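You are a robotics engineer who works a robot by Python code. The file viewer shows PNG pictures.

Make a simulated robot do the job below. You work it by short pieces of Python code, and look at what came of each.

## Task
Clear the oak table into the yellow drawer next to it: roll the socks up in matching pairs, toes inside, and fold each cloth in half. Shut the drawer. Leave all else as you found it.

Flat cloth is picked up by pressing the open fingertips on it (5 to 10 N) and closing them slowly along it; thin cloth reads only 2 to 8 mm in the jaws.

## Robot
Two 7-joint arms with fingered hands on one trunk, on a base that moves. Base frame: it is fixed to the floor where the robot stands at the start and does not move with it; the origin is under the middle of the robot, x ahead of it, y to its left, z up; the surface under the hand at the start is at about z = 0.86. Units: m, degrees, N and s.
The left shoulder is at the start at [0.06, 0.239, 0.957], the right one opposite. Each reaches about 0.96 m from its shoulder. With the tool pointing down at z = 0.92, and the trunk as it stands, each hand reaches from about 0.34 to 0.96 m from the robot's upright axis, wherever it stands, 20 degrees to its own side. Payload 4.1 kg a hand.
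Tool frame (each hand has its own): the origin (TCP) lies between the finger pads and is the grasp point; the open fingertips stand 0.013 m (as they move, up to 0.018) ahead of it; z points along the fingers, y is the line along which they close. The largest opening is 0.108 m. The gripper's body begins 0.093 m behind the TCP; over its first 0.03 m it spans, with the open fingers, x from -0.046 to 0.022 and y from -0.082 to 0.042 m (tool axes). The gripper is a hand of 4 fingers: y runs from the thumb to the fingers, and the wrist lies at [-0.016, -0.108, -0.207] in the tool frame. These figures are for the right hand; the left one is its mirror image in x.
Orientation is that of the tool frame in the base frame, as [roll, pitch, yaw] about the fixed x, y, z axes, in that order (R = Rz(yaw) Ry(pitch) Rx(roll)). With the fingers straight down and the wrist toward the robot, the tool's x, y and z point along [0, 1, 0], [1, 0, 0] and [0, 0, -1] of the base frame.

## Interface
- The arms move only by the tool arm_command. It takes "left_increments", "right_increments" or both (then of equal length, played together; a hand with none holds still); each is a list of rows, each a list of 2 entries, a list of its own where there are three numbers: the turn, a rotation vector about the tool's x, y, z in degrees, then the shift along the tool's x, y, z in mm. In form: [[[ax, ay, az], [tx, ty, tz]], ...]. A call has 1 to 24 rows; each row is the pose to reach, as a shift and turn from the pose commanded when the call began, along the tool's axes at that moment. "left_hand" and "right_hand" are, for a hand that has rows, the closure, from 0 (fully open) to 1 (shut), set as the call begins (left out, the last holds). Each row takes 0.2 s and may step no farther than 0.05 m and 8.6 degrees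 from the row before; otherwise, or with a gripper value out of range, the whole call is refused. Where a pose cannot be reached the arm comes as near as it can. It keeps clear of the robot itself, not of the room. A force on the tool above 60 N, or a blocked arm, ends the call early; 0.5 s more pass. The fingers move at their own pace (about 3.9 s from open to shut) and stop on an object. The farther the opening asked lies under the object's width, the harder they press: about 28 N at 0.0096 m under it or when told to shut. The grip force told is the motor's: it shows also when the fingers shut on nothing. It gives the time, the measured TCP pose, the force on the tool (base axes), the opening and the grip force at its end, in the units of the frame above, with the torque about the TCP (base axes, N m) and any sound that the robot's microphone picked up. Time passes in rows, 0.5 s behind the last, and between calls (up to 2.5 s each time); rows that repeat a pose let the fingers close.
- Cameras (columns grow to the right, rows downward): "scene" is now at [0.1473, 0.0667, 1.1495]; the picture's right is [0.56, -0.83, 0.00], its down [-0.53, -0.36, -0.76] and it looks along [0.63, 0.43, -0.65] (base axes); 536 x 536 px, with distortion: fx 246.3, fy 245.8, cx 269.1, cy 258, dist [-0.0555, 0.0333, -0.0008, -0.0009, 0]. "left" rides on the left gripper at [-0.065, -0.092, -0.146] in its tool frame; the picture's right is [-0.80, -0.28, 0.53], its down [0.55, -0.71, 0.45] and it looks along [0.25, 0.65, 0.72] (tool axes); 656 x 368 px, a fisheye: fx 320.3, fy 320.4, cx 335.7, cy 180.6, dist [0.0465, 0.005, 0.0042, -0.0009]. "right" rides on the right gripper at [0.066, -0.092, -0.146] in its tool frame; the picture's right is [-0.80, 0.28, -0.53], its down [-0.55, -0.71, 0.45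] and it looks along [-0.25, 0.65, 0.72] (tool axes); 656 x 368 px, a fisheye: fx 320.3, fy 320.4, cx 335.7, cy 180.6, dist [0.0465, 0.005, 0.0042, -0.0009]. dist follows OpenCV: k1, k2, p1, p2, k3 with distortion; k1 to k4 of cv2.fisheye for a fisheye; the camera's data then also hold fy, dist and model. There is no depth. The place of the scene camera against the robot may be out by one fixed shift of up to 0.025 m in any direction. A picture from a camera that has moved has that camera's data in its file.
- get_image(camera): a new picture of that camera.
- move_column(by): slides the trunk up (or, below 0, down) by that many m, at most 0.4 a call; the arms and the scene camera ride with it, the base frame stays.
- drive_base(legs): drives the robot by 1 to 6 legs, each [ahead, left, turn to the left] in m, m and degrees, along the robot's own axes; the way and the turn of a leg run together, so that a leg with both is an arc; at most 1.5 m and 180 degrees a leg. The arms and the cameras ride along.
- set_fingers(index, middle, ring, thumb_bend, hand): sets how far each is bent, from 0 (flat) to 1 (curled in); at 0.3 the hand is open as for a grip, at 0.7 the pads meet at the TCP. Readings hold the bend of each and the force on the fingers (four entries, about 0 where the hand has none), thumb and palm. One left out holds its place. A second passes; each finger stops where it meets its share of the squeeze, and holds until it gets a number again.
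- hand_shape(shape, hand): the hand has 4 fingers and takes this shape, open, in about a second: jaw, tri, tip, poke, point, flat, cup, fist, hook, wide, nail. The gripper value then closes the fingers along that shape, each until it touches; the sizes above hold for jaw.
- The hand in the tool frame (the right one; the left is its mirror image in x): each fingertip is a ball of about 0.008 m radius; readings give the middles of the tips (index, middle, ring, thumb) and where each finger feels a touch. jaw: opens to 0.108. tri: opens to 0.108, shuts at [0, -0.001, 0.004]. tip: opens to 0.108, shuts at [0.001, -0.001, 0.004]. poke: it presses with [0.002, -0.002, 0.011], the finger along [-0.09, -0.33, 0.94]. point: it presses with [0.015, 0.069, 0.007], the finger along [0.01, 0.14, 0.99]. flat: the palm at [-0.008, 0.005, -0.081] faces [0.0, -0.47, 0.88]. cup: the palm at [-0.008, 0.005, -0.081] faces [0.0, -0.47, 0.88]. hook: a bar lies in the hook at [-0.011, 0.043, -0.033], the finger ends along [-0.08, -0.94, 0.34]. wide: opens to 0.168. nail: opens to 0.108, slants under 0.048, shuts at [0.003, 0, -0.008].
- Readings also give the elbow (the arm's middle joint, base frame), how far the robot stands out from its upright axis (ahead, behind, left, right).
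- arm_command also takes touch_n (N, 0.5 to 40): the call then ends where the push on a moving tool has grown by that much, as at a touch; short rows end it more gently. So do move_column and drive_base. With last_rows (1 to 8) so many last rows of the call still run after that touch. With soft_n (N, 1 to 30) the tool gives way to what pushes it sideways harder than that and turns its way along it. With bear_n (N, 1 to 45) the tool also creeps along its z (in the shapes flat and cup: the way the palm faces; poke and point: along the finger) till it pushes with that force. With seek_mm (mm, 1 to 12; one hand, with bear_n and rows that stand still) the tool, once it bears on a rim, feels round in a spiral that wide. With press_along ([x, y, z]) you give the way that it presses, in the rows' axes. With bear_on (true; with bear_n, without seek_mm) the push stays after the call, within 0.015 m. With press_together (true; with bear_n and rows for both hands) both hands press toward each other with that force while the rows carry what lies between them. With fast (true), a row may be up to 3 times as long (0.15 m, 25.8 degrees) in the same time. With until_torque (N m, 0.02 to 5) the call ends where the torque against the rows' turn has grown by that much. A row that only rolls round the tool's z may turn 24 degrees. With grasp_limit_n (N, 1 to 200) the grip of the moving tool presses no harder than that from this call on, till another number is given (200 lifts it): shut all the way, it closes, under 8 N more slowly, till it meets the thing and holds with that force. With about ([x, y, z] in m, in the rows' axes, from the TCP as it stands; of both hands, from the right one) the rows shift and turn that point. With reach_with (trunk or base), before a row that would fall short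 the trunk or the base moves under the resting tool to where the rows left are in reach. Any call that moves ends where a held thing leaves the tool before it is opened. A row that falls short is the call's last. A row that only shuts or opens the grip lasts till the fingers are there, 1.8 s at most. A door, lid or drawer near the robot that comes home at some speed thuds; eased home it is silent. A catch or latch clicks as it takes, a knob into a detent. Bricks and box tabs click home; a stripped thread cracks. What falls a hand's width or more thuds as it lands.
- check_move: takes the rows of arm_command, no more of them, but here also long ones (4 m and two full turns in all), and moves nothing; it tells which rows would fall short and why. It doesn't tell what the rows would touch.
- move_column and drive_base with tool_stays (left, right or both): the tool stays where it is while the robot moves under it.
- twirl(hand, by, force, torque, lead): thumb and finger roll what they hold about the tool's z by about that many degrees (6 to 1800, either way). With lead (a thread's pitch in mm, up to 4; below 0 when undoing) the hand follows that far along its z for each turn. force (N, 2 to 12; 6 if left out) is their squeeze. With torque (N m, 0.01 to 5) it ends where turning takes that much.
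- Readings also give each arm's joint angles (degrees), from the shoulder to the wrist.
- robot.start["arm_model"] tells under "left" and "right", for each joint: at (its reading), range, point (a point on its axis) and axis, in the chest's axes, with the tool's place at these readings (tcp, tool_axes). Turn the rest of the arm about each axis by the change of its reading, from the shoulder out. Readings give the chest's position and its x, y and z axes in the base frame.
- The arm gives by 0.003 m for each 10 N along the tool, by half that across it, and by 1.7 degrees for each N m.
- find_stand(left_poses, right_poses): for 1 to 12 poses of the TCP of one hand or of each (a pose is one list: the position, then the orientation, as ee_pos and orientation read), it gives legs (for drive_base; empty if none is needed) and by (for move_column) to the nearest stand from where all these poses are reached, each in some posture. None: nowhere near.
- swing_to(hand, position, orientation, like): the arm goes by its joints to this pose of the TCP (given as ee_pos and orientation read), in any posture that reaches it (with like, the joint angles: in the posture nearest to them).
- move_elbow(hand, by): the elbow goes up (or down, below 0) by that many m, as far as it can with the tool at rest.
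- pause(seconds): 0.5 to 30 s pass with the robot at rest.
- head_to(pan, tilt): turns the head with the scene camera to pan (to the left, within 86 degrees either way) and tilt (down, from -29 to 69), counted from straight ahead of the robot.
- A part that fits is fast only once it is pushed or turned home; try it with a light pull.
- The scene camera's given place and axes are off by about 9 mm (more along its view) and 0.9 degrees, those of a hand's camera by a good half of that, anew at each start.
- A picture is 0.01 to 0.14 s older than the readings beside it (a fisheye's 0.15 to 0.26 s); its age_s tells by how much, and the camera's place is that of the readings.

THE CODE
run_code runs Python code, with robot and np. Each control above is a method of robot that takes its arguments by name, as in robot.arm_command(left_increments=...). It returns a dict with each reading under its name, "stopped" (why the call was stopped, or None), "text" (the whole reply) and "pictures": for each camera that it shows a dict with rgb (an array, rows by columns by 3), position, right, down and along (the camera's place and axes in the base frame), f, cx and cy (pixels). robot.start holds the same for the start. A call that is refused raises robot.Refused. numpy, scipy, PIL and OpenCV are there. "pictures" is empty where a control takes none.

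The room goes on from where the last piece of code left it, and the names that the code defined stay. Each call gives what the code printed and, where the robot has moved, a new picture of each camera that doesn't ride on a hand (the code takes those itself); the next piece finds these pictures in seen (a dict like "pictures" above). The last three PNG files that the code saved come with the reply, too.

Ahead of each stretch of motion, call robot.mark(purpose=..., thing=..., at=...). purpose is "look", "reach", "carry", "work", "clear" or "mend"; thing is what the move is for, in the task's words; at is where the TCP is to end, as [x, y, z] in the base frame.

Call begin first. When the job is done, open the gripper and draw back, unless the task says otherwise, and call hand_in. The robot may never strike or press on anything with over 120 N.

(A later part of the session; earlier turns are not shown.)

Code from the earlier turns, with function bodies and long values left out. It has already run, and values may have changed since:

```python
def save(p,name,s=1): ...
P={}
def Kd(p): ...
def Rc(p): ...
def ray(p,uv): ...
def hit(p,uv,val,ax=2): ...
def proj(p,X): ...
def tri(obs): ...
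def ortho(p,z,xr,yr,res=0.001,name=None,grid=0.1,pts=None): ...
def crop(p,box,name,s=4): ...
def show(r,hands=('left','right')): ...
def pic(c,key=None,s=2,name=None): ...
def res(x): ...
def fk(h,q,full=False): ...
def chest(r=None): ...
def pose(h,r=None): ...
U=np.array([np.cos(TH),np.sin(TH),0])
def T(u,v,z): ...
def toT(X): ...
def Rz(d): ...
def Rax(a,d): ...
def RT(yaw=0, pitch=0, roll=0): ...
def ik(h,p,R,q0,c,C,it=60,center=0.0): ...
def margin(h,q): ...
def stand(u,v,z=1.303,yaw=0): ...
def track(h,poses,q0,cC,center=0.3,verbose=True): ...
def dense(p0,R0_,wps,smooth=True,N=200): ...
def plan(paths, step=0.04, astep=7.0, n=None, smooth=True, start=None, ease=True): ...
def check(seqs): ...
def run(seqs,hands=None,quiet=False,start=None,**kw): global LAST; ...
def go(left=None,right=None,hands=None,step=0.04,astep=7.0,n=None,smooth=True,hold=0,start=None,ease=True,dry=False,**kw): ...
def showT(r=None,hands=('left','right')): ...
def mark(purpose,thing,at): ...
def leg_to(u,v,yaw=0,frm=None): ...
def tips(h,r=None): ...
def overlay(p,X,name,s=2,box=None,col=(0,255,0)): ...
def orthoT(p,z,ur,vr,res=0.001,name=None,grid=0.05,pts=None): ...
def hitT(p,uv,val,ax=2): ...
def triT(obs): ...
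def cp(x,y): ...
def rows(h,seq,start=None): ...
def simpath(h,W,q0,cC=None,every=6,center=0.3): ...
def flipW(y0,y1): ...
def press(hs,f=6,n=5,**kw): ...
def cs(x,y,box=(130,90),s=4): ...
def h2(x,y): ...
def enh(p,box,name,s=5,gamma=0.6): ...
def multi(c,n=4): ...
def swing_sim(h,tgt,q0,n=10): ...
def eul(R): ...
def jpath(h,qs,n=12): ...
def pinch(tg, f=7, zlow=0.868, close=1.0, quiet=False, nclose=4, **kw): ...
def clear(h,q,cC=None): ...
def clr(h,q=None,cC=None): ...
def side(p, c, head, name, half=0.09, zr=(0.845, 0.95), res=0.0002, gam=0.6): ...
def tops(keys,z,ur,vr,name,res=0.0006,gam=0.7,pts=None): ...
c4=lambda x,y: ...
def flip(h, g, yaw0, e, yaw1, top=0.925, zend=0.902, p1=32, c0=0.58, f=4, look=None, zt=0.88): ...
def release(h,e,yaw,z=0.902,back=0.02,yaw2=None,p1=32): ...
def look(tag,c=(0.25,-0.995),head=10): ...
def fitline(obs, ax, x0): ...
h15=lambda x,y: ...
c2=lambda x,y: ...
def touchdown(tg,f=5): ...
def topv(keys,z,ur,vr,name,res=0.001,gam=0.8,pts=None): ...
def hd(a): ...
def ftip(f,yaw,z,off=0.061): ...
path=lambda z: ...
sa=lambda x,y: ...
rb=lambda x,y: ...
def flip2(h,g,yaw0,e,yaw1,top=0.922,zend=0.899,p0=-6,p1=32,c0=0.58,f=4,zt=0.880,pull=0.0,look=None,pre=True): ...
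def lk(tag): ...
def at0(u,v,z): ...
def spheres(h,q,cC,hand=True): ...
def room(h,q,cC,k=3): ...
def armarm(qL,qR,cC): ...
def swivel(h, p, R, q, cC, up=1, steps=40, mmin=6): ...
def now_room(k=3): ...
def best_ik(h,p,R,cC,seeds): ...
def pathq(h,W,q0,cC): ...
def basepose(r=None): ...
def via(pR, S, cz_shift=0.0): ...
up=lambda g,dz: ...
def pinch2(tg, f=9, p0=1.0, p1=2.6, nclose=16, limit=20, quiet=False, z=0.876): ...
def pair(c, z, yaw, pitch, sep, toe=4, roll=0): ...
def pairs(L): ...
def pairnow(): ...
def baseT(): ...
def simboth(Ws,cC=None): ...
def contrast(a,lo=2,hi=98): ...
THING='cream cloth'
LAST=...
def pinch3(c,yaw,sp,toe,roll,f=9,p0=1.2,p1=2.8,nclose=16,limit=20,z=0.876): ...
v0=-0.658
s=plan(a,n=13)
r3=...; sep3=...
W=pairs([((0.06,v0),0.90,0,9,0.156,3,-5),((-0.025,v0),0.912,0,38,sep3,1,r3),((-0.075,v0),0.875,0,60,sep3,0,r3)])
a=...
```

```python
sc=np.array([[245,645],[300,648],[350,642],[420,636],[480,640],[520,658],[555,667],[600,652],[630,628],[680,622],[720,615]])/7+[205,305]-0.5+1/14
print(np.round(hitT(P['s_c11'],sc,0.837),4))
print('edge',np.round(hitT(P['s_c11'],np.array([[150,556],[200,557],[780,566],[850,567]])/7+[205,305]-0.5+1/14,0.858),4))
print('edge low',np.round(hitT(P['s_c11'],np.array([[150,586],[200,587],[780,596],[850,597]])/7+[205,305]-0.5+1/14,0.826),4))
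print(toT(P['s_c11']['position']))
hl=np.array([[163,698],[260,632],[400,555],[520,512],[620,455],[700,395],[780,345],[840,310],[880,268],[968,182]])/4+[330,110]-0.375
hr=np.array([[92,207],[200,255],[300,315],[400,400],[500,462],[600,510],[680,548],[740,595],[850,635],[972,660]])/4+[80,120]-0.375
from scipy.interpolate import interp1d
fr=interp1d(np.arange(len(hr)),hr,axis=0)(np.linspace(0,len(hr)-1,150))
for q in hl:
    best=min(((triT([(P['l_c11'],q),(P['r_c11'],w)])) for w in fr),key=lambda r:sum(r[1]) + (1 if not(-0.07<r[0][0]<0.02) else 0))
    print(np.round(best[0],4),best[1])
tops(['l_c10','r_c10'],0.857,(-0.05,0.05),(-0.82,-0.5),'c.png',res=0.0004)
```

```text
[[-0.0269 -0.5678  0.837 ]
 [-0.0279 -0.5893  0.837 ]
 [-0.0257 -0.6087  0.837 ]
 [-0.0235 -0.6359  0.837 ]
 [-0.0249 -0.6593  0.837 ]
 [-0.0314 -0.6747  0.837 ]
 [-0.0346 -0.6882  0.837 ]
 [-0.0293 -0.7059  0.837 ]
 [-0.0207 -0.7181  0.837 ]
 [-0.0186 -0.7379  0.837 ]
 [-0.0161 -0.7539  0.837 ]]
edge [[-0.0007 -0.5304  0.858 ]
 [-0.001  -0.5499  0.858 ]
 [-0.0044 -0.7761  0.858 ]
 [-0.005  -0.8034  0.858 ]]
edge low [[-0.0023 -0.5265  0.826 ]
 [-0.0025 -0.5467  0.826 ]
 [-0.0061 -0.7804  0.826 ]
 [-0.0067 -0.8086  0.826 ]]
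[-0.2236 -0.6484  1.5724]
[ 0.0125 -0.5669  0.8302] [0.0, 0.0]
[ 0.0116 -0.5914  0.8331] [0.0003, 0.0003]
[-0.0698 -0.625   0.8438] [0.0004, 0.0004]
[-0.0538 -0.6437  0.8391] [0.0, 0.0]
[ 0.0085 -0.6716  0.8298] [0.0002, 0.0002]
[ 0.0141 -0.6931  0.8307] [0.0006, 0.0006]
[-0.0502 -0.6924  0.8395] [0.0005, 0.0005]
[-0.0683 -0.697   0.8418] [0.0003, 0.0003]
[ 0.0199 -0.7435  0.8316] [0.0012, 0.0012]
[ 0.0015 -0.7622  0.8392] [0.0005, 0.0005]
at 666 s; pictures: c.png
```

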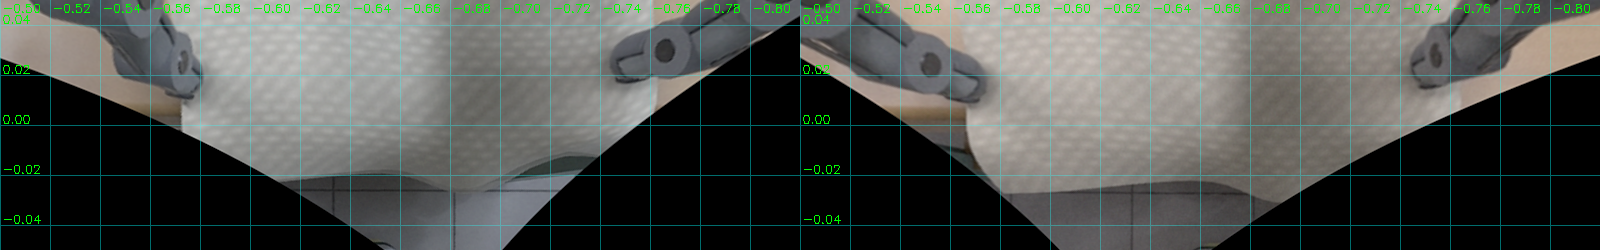

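```python
sep3=0.15; r3=-7; v1=-0.666
def hemp(uL,uR,z,pit,vc_=None,sp=None):
    vc_=v1 if vc_ is None else vc_; sp=sp or sep3
    return {'left':(T(uL,vc_+sp/2,z),RT(0,pit,r3)),'right':(T(uR,vc_-sp/2,z),RT(0,pit,-r3))}
def cat(*ps): return {h:[p[h] for p in ps] for h in ('left','right')}
W=cat(hemp(-0.04,-0.038,0.866,72),hemp(-0.006,-0.002,0.865,75))
simboth(W)
s=plan(W,0.013,4)
if 'every row' in check(s):
    run(s,quiet=True)
    for h in ('left','right'): print(np.round(toT(tips(h))[[0,3]],4),LAST[h+'_wrist_force'])
    go(**cat(hemp(-0.012,-0.008,0.868,75)),n=6,hold=1,hands={'left':0.6,'right':0.6})
    for h in ('left','right'): print(np.round(toT(tips(h))[[0,3]],4))
    lk('c12'); P['s_c12']=multi('scene',4)
    enh(P['l_c12'],(300,40,656,368),'a.png',3,0.7); enh(P['r_c12'],(20,40,400,368),'b.png',3,0.7); enh(P['s_c12'],(205,305,345,425),'c.png',7,0.9)
```

```text
left e0.000 m26 [   4.   22.  -78.   67. -111.  -89.  140.] (0.052, 'thumb', 'oak')
right e0.000 m25 [   4.   26.  -79.   69. -109.  -90.  142.] (0.048, 'thumb', 'oak')
arm-arm (0.003, 'cam', 'cam')
check: every row is in reach
left fingertips at the last pose, as now bent (base frame): [[0.601, -0.571, 0.913], [0.6, -0.552, 0.913], [0.596, -0.534, 0.915], [0.572, -0.56, 0.815]]
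right fingertips at the last pose, as now bent (base frame): [[0.626, -0.7, 0.913], [0.631, -0.718, 0.912], [0.633, -0.736, 0.912], [0.603, -0.719, 0.814]]
[[ 0.0109 -0.6001  0.9119]
 [-0.0163 -0.5856  0.815 ]] [-2.2, -0.2, 0.5]
[[ 0.0153 -0.7322  0.9133]
 [-0.0104 -0.7479  0.8143]] [-1.8, 2.3, -1.7]
t 669.5 stopped: None base uv [-0.3841 -0.6539] hd 9.0 chest z 1.3856
  left uvz [-0.0124 -0.5912  0.8686] [104.7, 2.1, 92.1] F [-0.8  0.5  1. ] gap 0.0441 grip 0.0 ff [0.0, 0.1, 0.0, 0.0, 0.0, 0.0]
     q [11.9, 22.5, -94.1, 67.8, -98.1, -99.8, 137.0] elbow [-0.23 -0.29  1.03] bend [0.54, 0.54, 0.54, 0.53]
  right uvz [-0.0087 -0.7415  0.8673] [105.0, -1.8, 105.5] F [-0.5  2.9 -1.3] gap 0.0415 grip 0.0 ff [0.0, 0.0, 0.0, 0.0, 0.0, 0.0]
     q [10.6, 26.8, -91.8, 69.9, -99.3, -98.8, 139.0] elbow [-0.24 -1.03  1.04] bend [0.54, 0.54, 0.54, 0.56]
  extra: ["left joints allow a turn about the tool's z of: [220.0, -40.0]", "right joints allow a turn about the tool's z of: [40.0, -220.0]", 'stops so far: 1, the hardest at 91 N']
[[-0.0021 -0.6003  0.8962]
 [-0.0166 -0.5896  0.8389]]
[[ 0.0016 -0.7328  0.894 ]
 [-0.0122 -0.7437  0.837 ]]
at 669 s; pictures: scene, a.png, b.png, c.png
```

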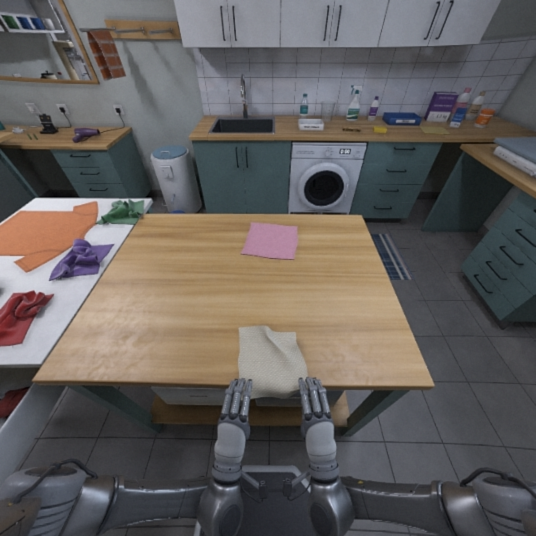

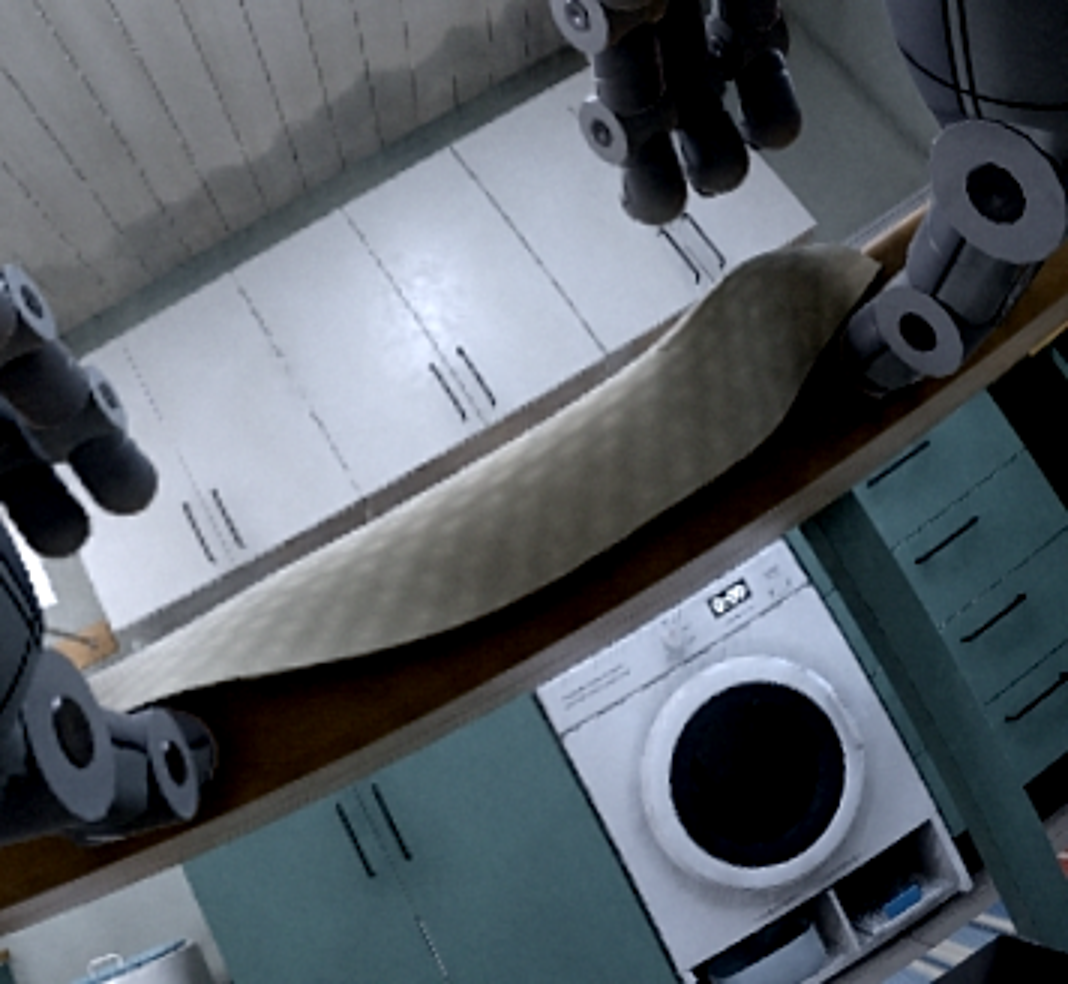

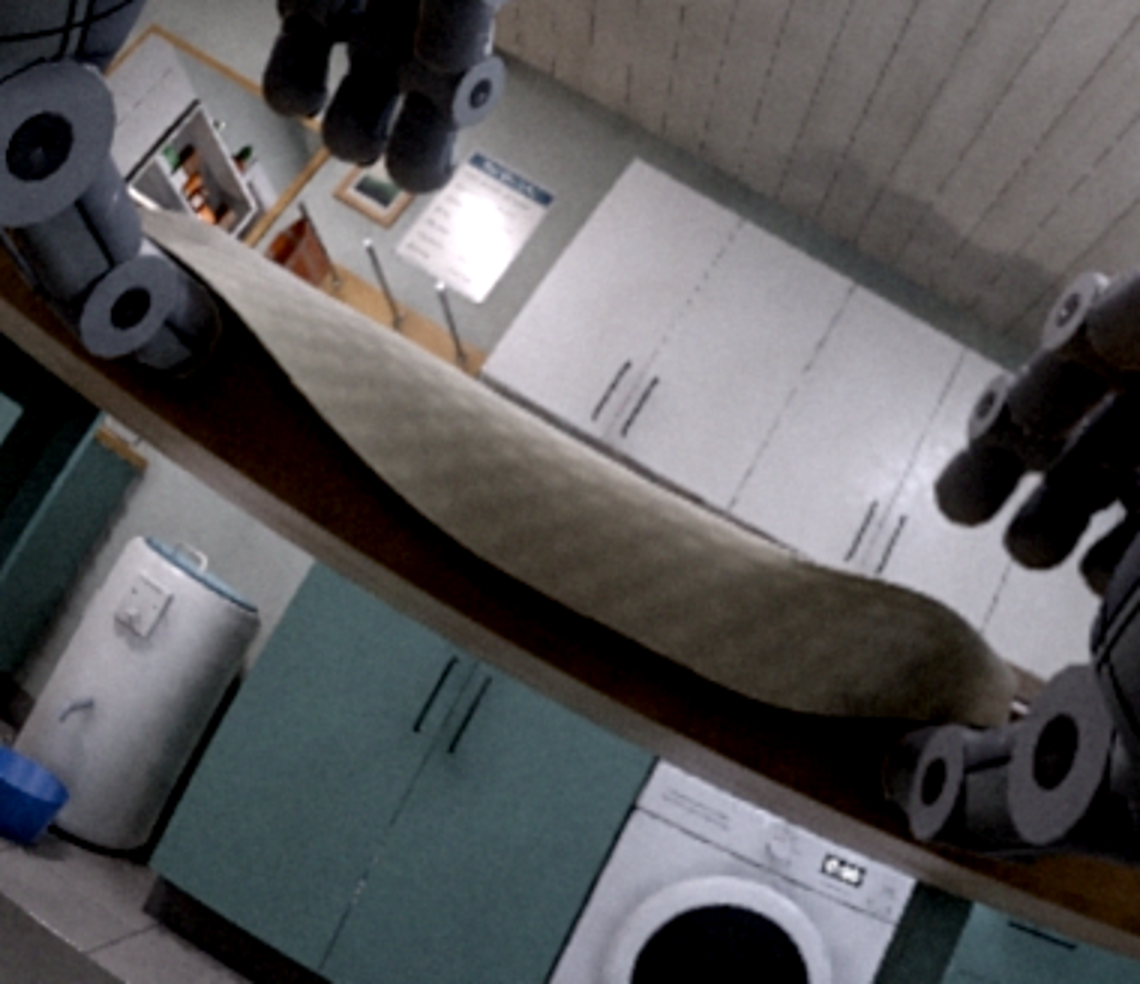

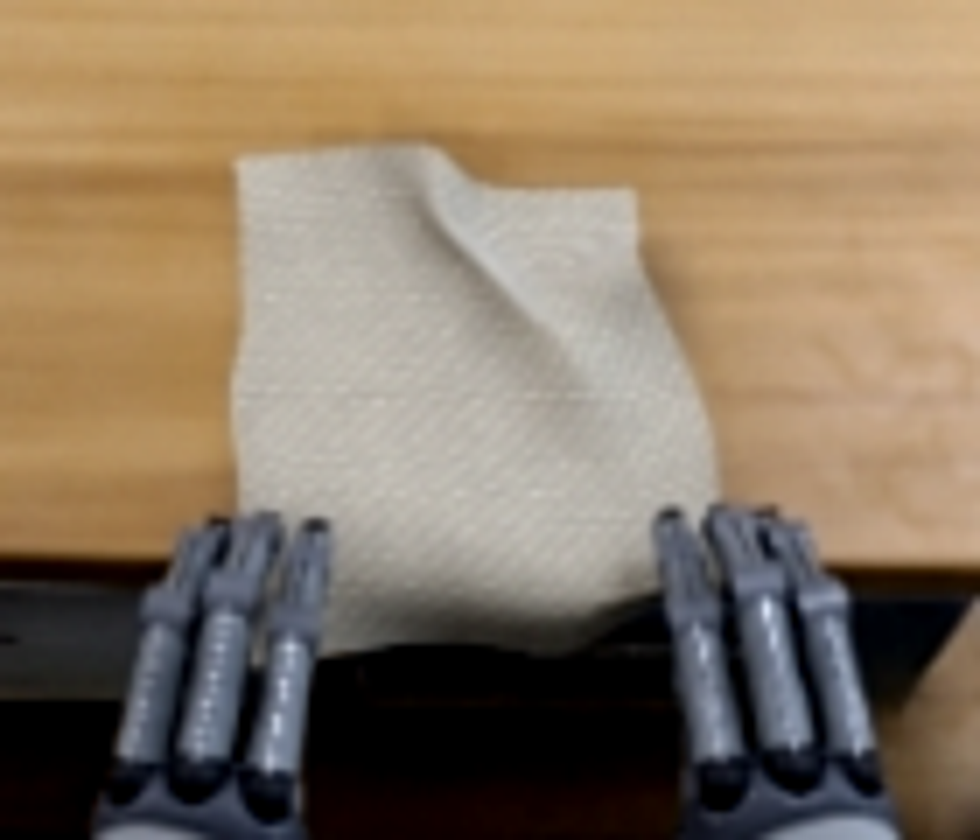

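```python
P['l_c12']=multi('left',6); P['r_c12']=multi('right',6)
enh(P['l_c12'],(500,90,640,200),'a.png',8,0.5); enh(P['r_c12'],(250,200,390,330),'b.png',8,0.5)
print(triT([(P['l_c12'],np.array([881,265])/3+[300,40]),(P['r_c12'],np.array([1008,722])/3+[20,40])]))
```

```text
(array([-0.0032, -0.7622,  0.8536]), [0.0, 0.0])
at 669 s; pictures: a.png, b.png
```

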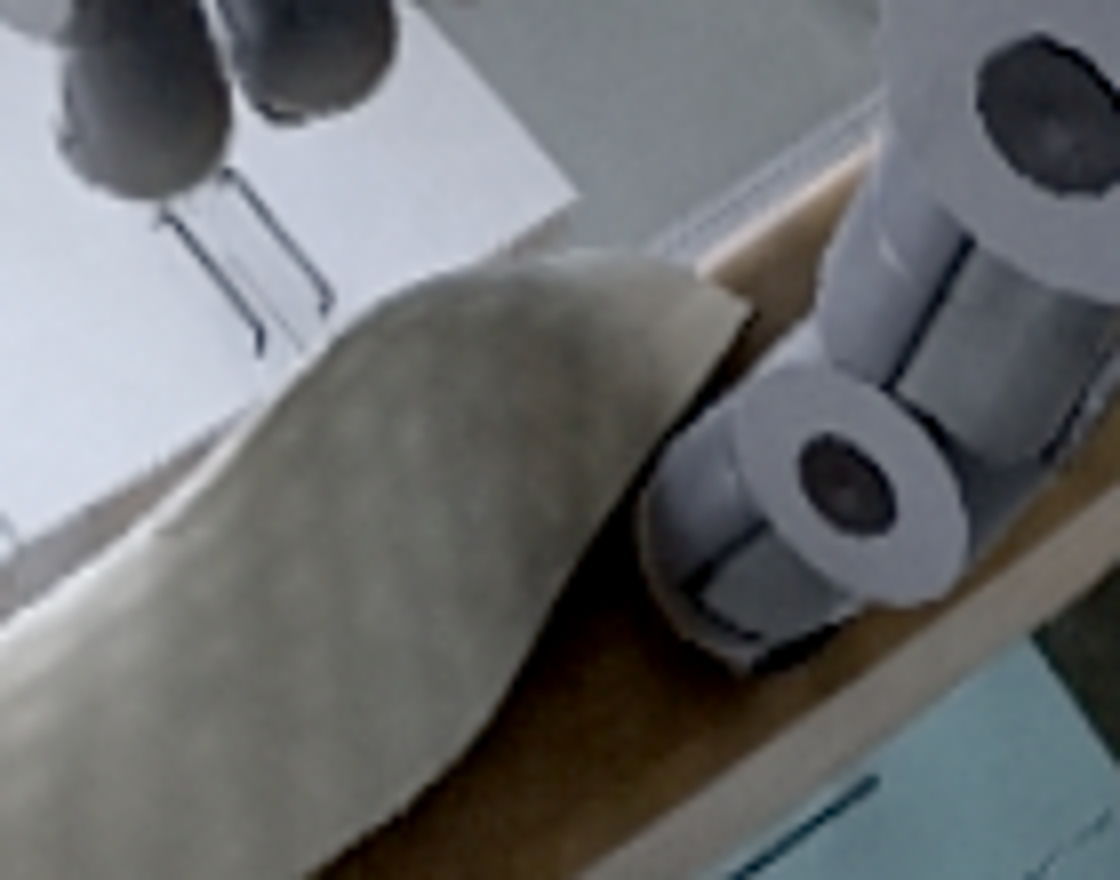

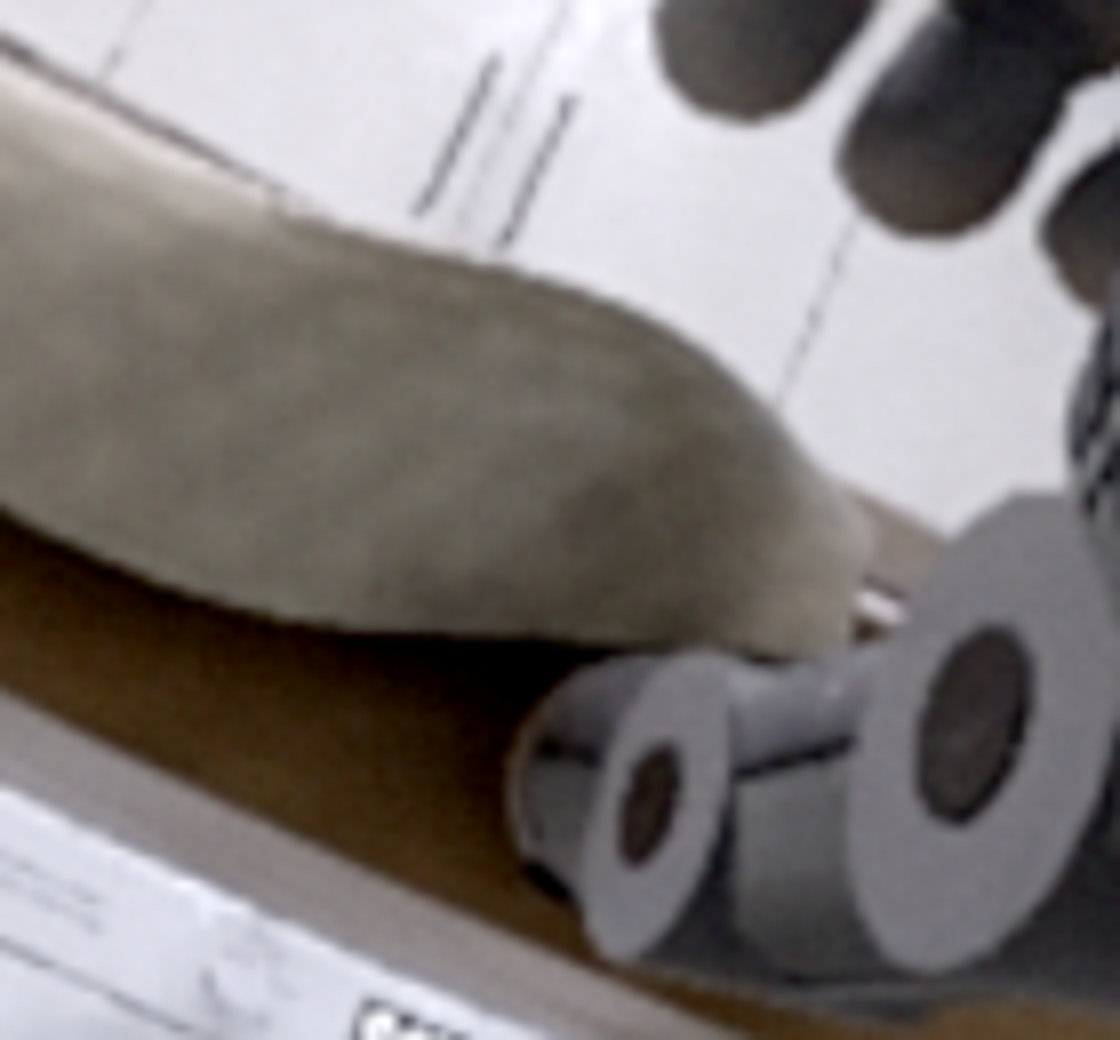

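```python
W=cat(hemp(-0.016,-0.021,0.871,75),hemp(-0.016,-0.021,0.882,76),hemp(-0.011,-0.006,0.885,78))
go(**W,step=0.005,smooth=False)
for h in ('left','right'): print(np.round(toT(tips(h))[[0,3]],4))
P['l_c13']=multi('left',5); P['r_c13']=multi('right',5); P['s_c13']=multi('scene',4)
enh(P['l_c13'],(300,40,656,368),'a.png',3,0.6); enh(P['r_c13'],(20,40,400,368),'b.png',3,0.6); enh(P['s_c13'],(205,305,345,425),'c.png',7,0.9)
```

```text
t 671.6 stopped: None base uv [-0.3841 -0.6539] hd 9.0 chest z 1.3856
  left uvz [-0.0107 -0.5907  0.8845] [102.1, 1.3, 92.4] F [-0.9  0.2  0.3] gap 0.0437 grip 0.1 ff [0.1, 0.0, 0.0, 0.0, 0.0, 0.0]
     q [12.5, 23.0, -93.8, 69.3, -99.7, -100.9, 134.8] elbow [-0.23 -0.29  1.03] bend [0.53, 0.54, 0.54, 0.53]
  right uvz [-0.0062 -0.7409  0.8852] [101.9, -1.5, 106.1] F [-0.9  3.1 -1.4] gap 0.0445 grip 0.0 ff [0.0, 0.0, 0.1, 0.0, 0.1, 0.1]
     q [11.4, 27.5, -91.5, 71.3, -101.4, -99.9, 137.8] elbow [-0.23 -1.03  1.04] bend [0.54, 0.54, 0.54, 0.53]
  extra: ["left joints allow a turn about the tool's z of: [210.0, -40.0]", "right joints allow a turn about the tool's z of: [40.0, -290.0]", 'stops so far: 1, the hardest at 91 N']
[[-0.0005 -0.6008  0.913 ]
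 [-0.0136 -0.5888  0.8546]]
[[ 0.0026 -0.7321  0.9125]
 [-0.0091 -0.743   0.8554]]
at 672 s; pictures: scene, a.png, b.png, c.png
```

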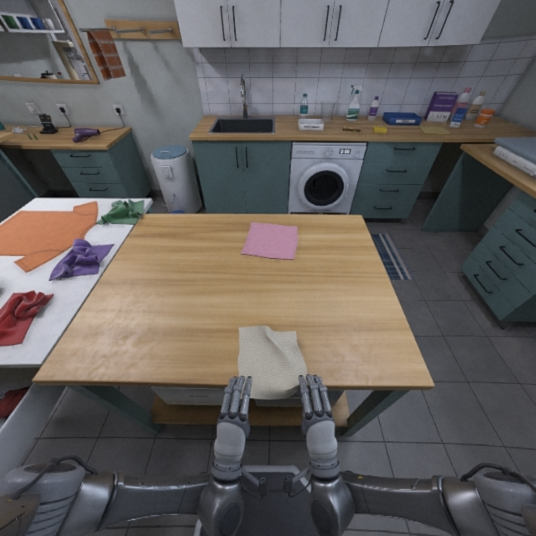

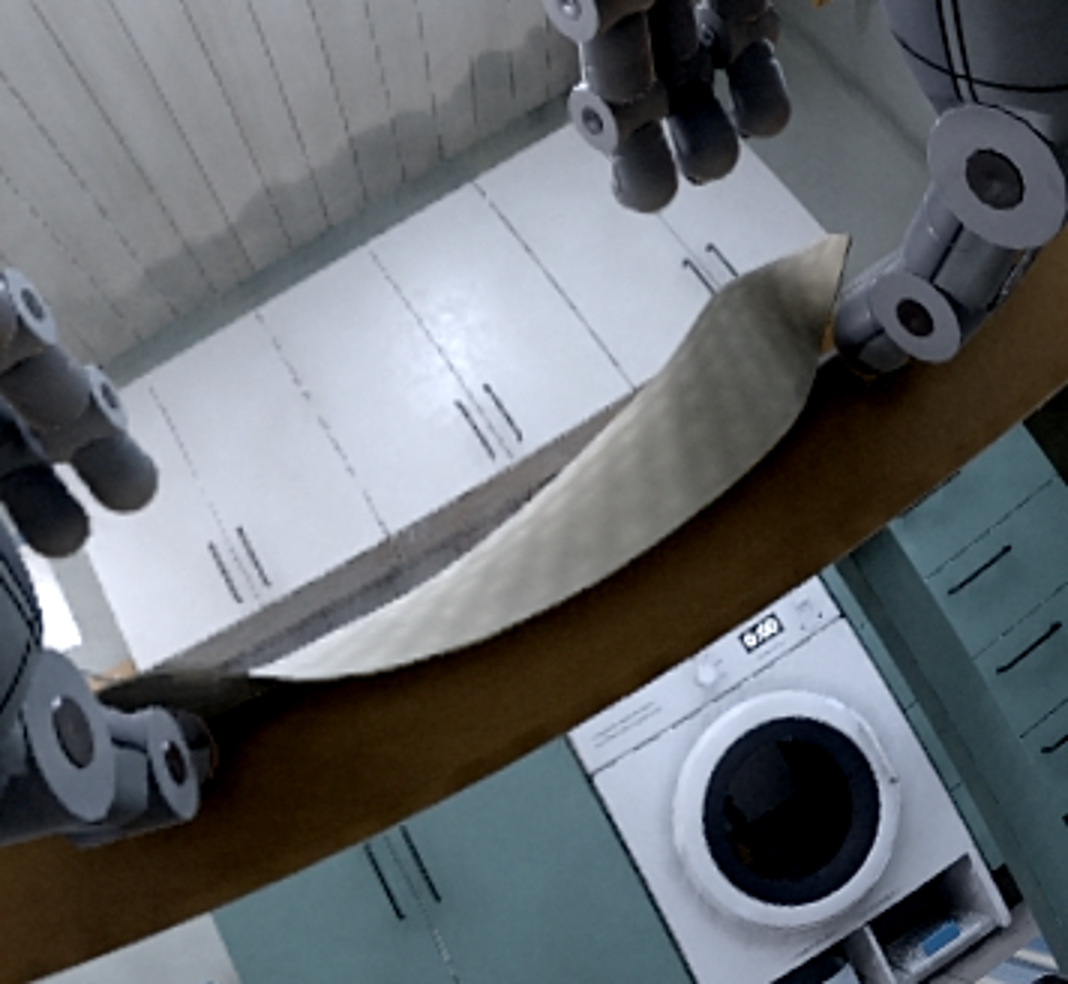

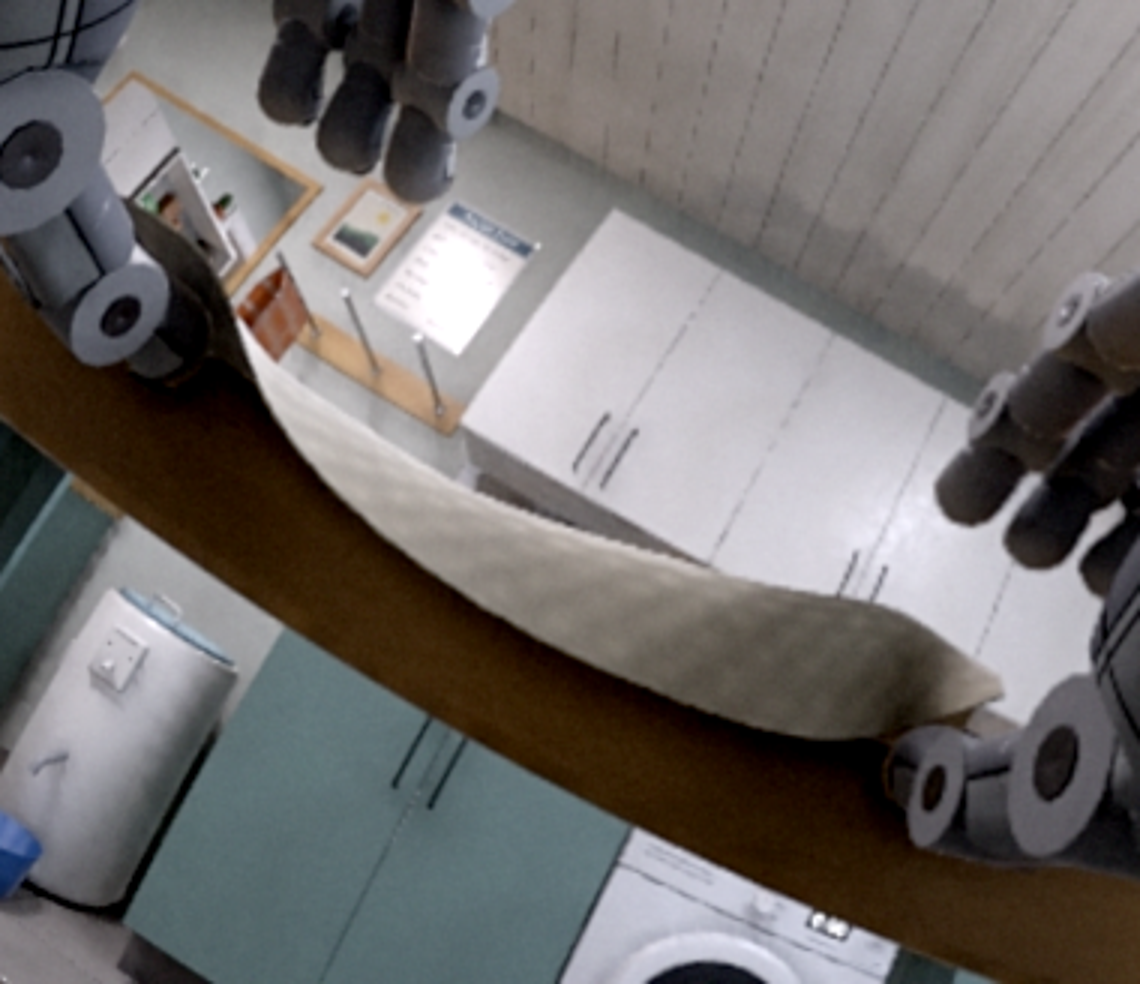

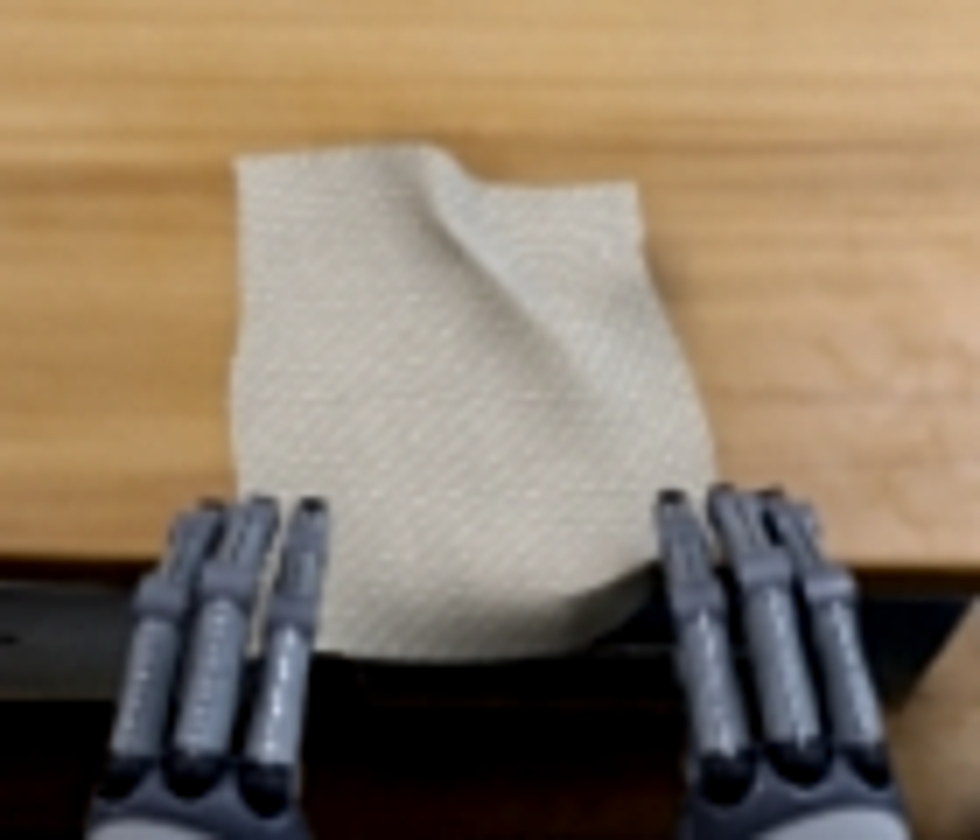

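```python
Rr=lambda u,v,z,roll,pit=78:(T(u,v,z),RT(0,pit,roll))
Wr=[Rr(-0.024,-0.735,0.868,10),Rr(-0.022,-0.715,0.852,19),Rr(-0.005,-0.703,0.853,23),Rr(-0.004,-0.703,0.872,23),Rr(-0.004,-0.722,0.876,15),Rr(-0.004,-0.741,0.879,7)]
Ll=lambda u,z:(T(u,-0.591,z),RT(0,78,r3))
Wl=[Ll(-0.012,0.876),Ll(-0.013,0.868),Ll(-0.014,0.867),Ll(-0.014,0.867),Ll(-0.014,0.867),Ll(-0.014,0.867)]
simboth({'left':Wl,'right':Wr})
s=plan({'left':Wl,'right':Wr},0.008,3.0)
print(len(s['left']))
if 'every row' in check(s):
    run(s,hands={'left':1.0},grasp_limit_n=20)
    for h in ('left','right'): print(np.round(toT(tips(h))[[0,3]],4))
    P['l_c14']=multi('left',5); P['r_c14']=multi('right',5); P['s_c14']=multi('scene',4)
    enh(P['l_c14'],(300,40,656,368),'a.png',3,0.6); enh(P['r_c14'],(20,40,400,368),'b.png',3,0.6); enh(P['s_c14'],(205,305,345,425),'c.png',7,0.9)
```

```text
left e0.000 m24 [   3.   21.  -77.   65. -114.  -91.  141.] (0.055, 'thumb', 'oak')
right e0.000 m19 [   4.   26.  -77.   70. -113.  -91.  141.] (0.044, 'thumb', 'oak')
arm-arm (0.003, 'cam', 'cam')
17
check: every row is in reach
left fingertips at the last pose, as now bent (base frame): [[0.587, -0.573, 0.896], [0.585, -0.554, 0.894], [0.581, -0.537, 0.896], [0.572, -0.564, 0.837]]
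right fingertips at the last pose, as now bent (base frame): [[0.617, -0.702, 0.906], [0.622, -0.719, 0.906], [0.623, -0.737, 0.907], [0.607, -0.713, 0.849]]
t 675.4 stopped: None base uv [-0.3841 -0.6539] hd 9.0 chest z 1.3862
  left uvz [-0.0148 -0.5908  0.8673] [101.6, 1.2, 91.9] F [-1.1  0.5  1.4] gap 0.0 grip 19.4 ff [0.1, 0.1, 0.1, 0.1, 0.0, 0.0]
     q [11.8, 21.2, -93.8, 64.1, -100.2, -101.8, 138.3] elbow [-0.23 -0.3   1.03] bend [0.7, 0.71, 0.72, 0.7]
  right uvz [-0.0054 -0.7406  0.8796] [101.8, -1.5, 106.2] F [-4.4  2.7 -0.6] gap 0.043 grip 0.1 ff [0.0, 0.0, 0.0, 0.0, 2.8, 0.0]
     q [11.6, 26.8, -91.8, 69.4, -101.0, -100.4, 139.0] elbow [-0.23 -1.03  1.04] bend [0.54, 0.54, 0.54, 0.54]
  extra: ['right_touch: [-, -, -, [-0.0086, -0.028, 0.011]]', "left joints allow a turn about the tool's z of: [220.0, -40.0]", "right joints allow a turn about the tool's z of: [40.0, -220.0]", 'stops so far: 1, the hardest at 91 N']
[[-0.0133 -0.6033  0.868 ]
 [-0.0125 -0.5916  0.8581]]
[[ 0.0033 -0.7318  0.9069]
 [-0.0087 -0.7422  0.8525]]
at 675 s; pictures: scene, a.png, b.png, c.png
```

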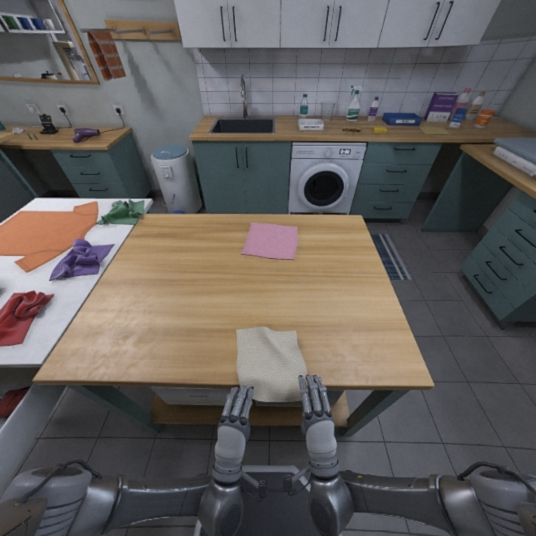

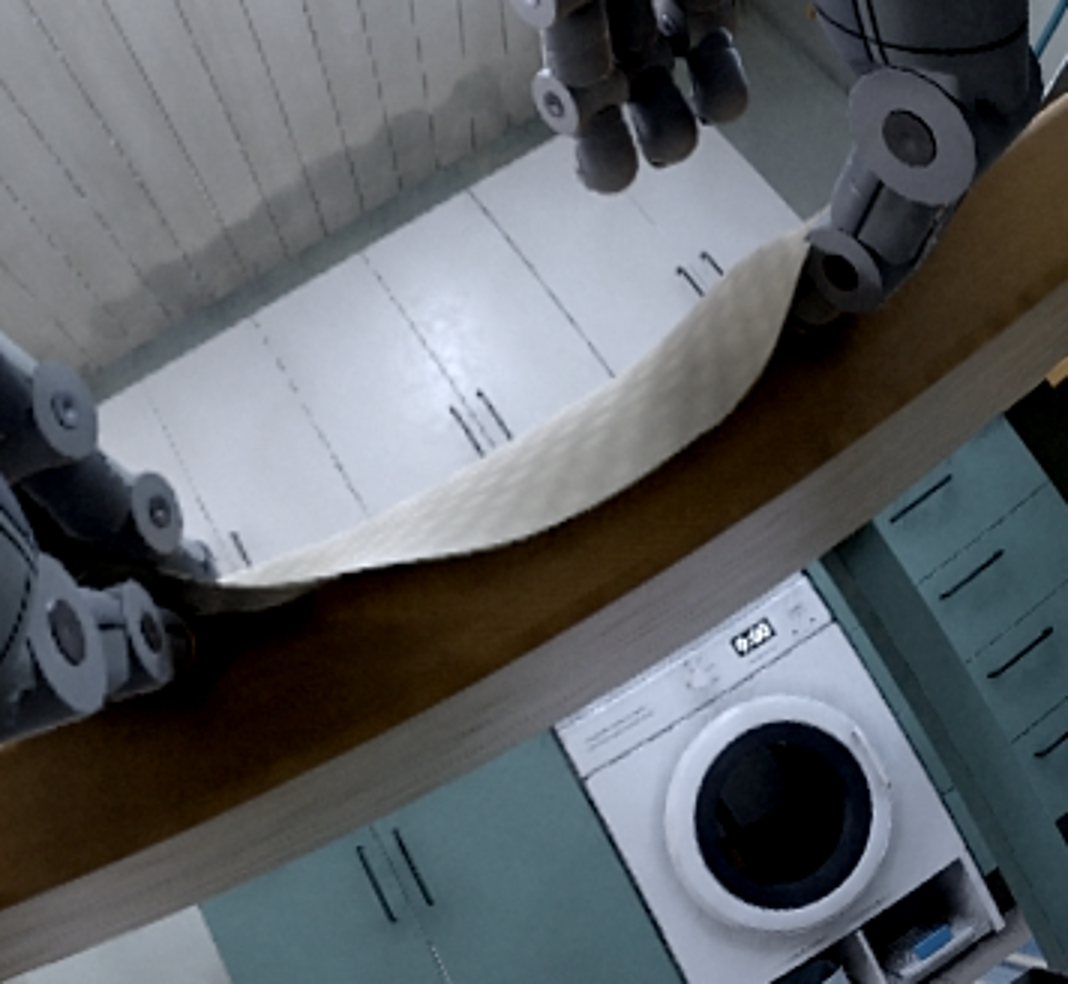

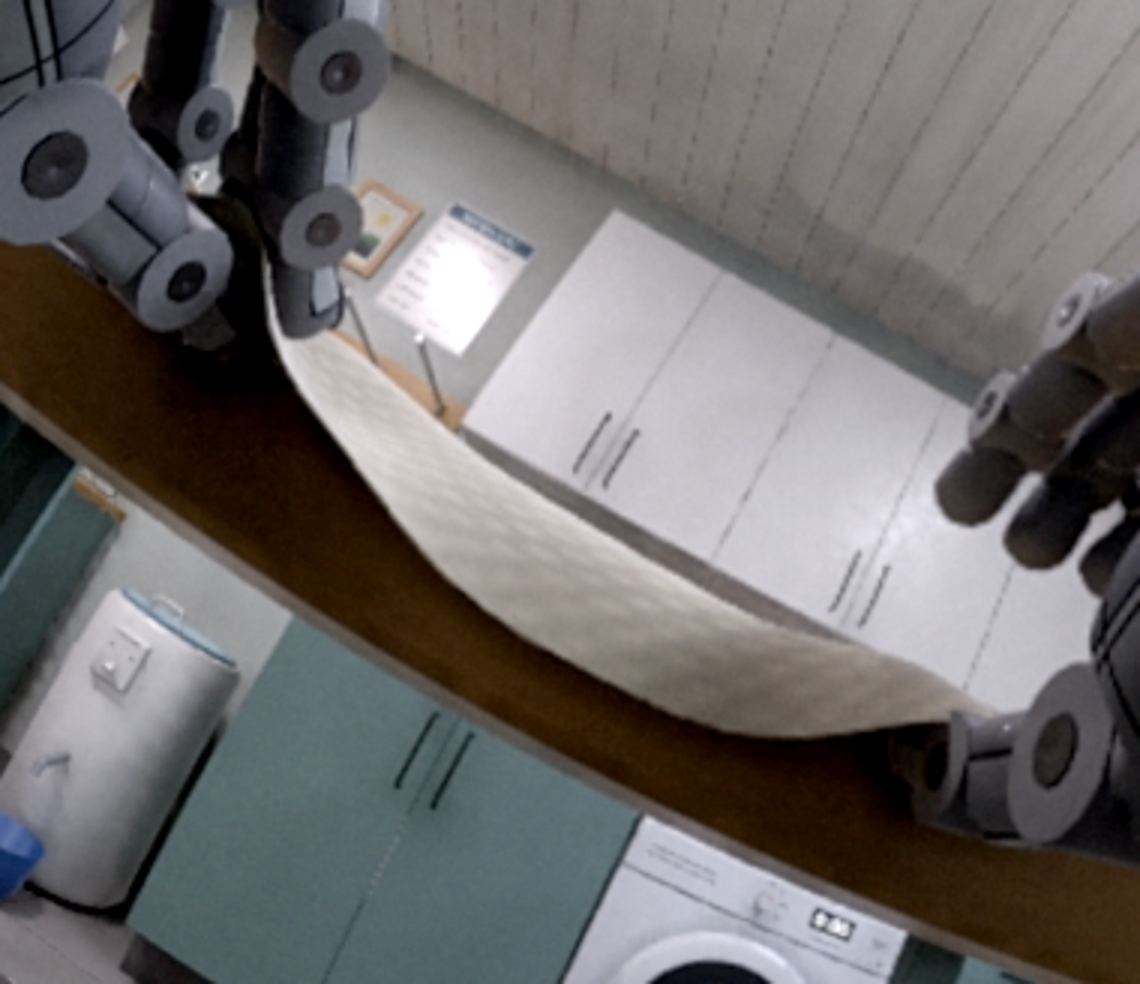

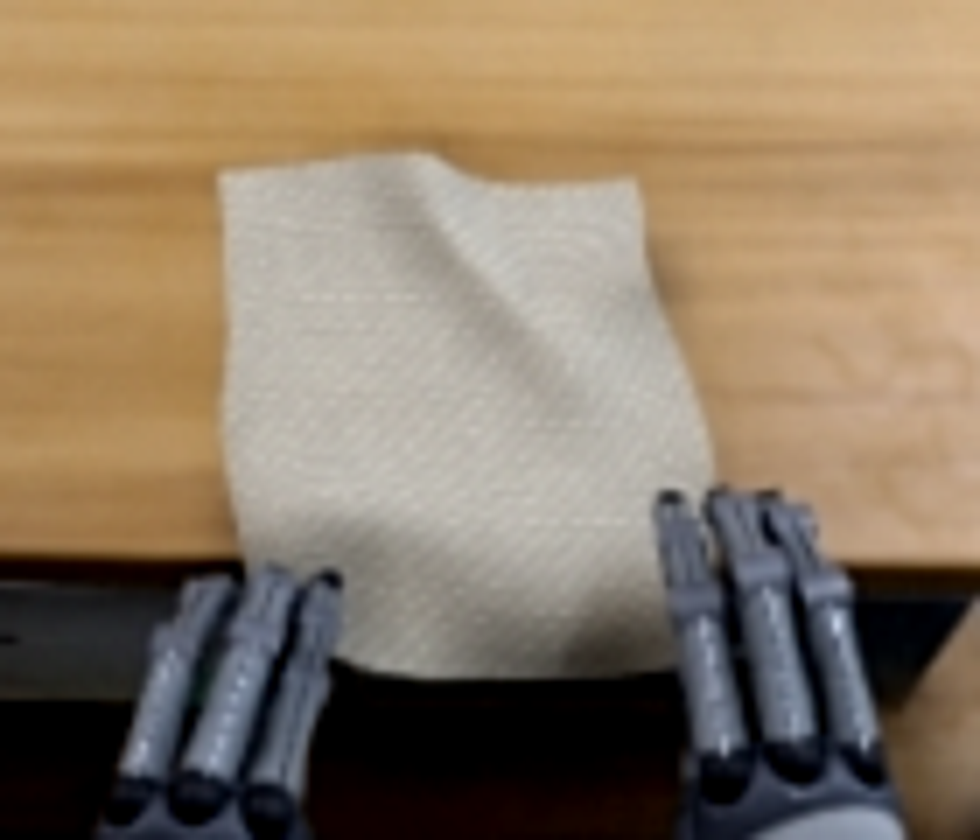

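```python
go(right=[Rr(-0.0125,-0.738,0.867,7)],n=6,hold=4,hands={'right':1.0},grasp_limit_n=20)
print(np.round(toT(tips('right'))[[0,3]],4))
P['l_c15']=multi('left',5); P['r_c15']=multi('right',5); P['s_c15']=multi('scene',4)
enh(P['l_c15'],(300,40,656,368),'a.png',3,0.6); enh(P['r_c15'],(20,40,400,368),'b.png',3,0.6); enh(P['s_c15'],(205,305,345,425),'c.png',7,0.9)
c,z,y,sp=pairnow(); print(c,z,y,sp)
W=pairs([((0.0,c[1]),0.91,0,66,sp+0.002,0,r3),((0.04,c[1]),0.99,0,35,sp+0.003,0,r3),((0.075,c[1]),1.08,0,5,sp+0.003,0,r3),((0.085,c[1]),1.12,0,-5,sp+0.003,0,r3)])
simboth(W); s=go(**W,step=0.03,astep=6,dry=True)
```

```text
t 678.0 stopped: None base uv [-0.3841 -0.6539] hd 9.0 chest z 1.3862
  right uvz [-0.0111 -0.7376  0.8667] [101.7, -1.5, 105.6] F [-0.4  3.   0.3] gap 0.0 grip 19.8 ff [0.0, 0.1, 0.0, 0.0, 0.0, 0.1]
     q [10.7, 24.9, -91.7, 65.8, -101.2, -101.4, 140.4] elbow [-0.24 -1.02  1.03] bend [0.68, 0.7, 0.72, 0.7]
  extra: ['left_mean force: [-2.72, 0.33, 2.3]', 'right_mean force: [-0.79, 2.36, -1.21]', "right joints allow a turn about the tool's z of: [40.0, -220.0]", 'stops so far: 1, the hardest at 91 N']
[[-0.0062 -0.7277  0.8709]
 [-0.0087 -0.7364  0.8561]]
[-0.0129 -0.6643] 0.86705 1.3677282209251729 0.14669509194243696
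left e0.020 m1 [  15.  -22.  -22.  130.  -27. -114.   11.] (0.054, 'thumb', 'oak')
right e0.025 m1 [  16.  -22.  -17.  132.  -26. -114.    6.] (0.053, 'thumb', 'oak')
arm-arm (-0.04, 'cap', 'cap')
rows 14
check: every row is in reach
left fingertips at the last pose, as now bent (base frame): [[0.677, -0.56, 1.117], [0.674, -0.541, 1.115], [0.67, -0.522, 1.116], [0.665, -0.551, 1.116]]
right fingertips at the last pose, as now bent (base frame): [[0.699, -0.685, 1.115], [0.705, -0.704, 1.112], [0.701, -0.722, 1.115], [0.687, -0.696, 1.115]]
at 678 s; pictures: scene, a.png, b.png, c.png
```

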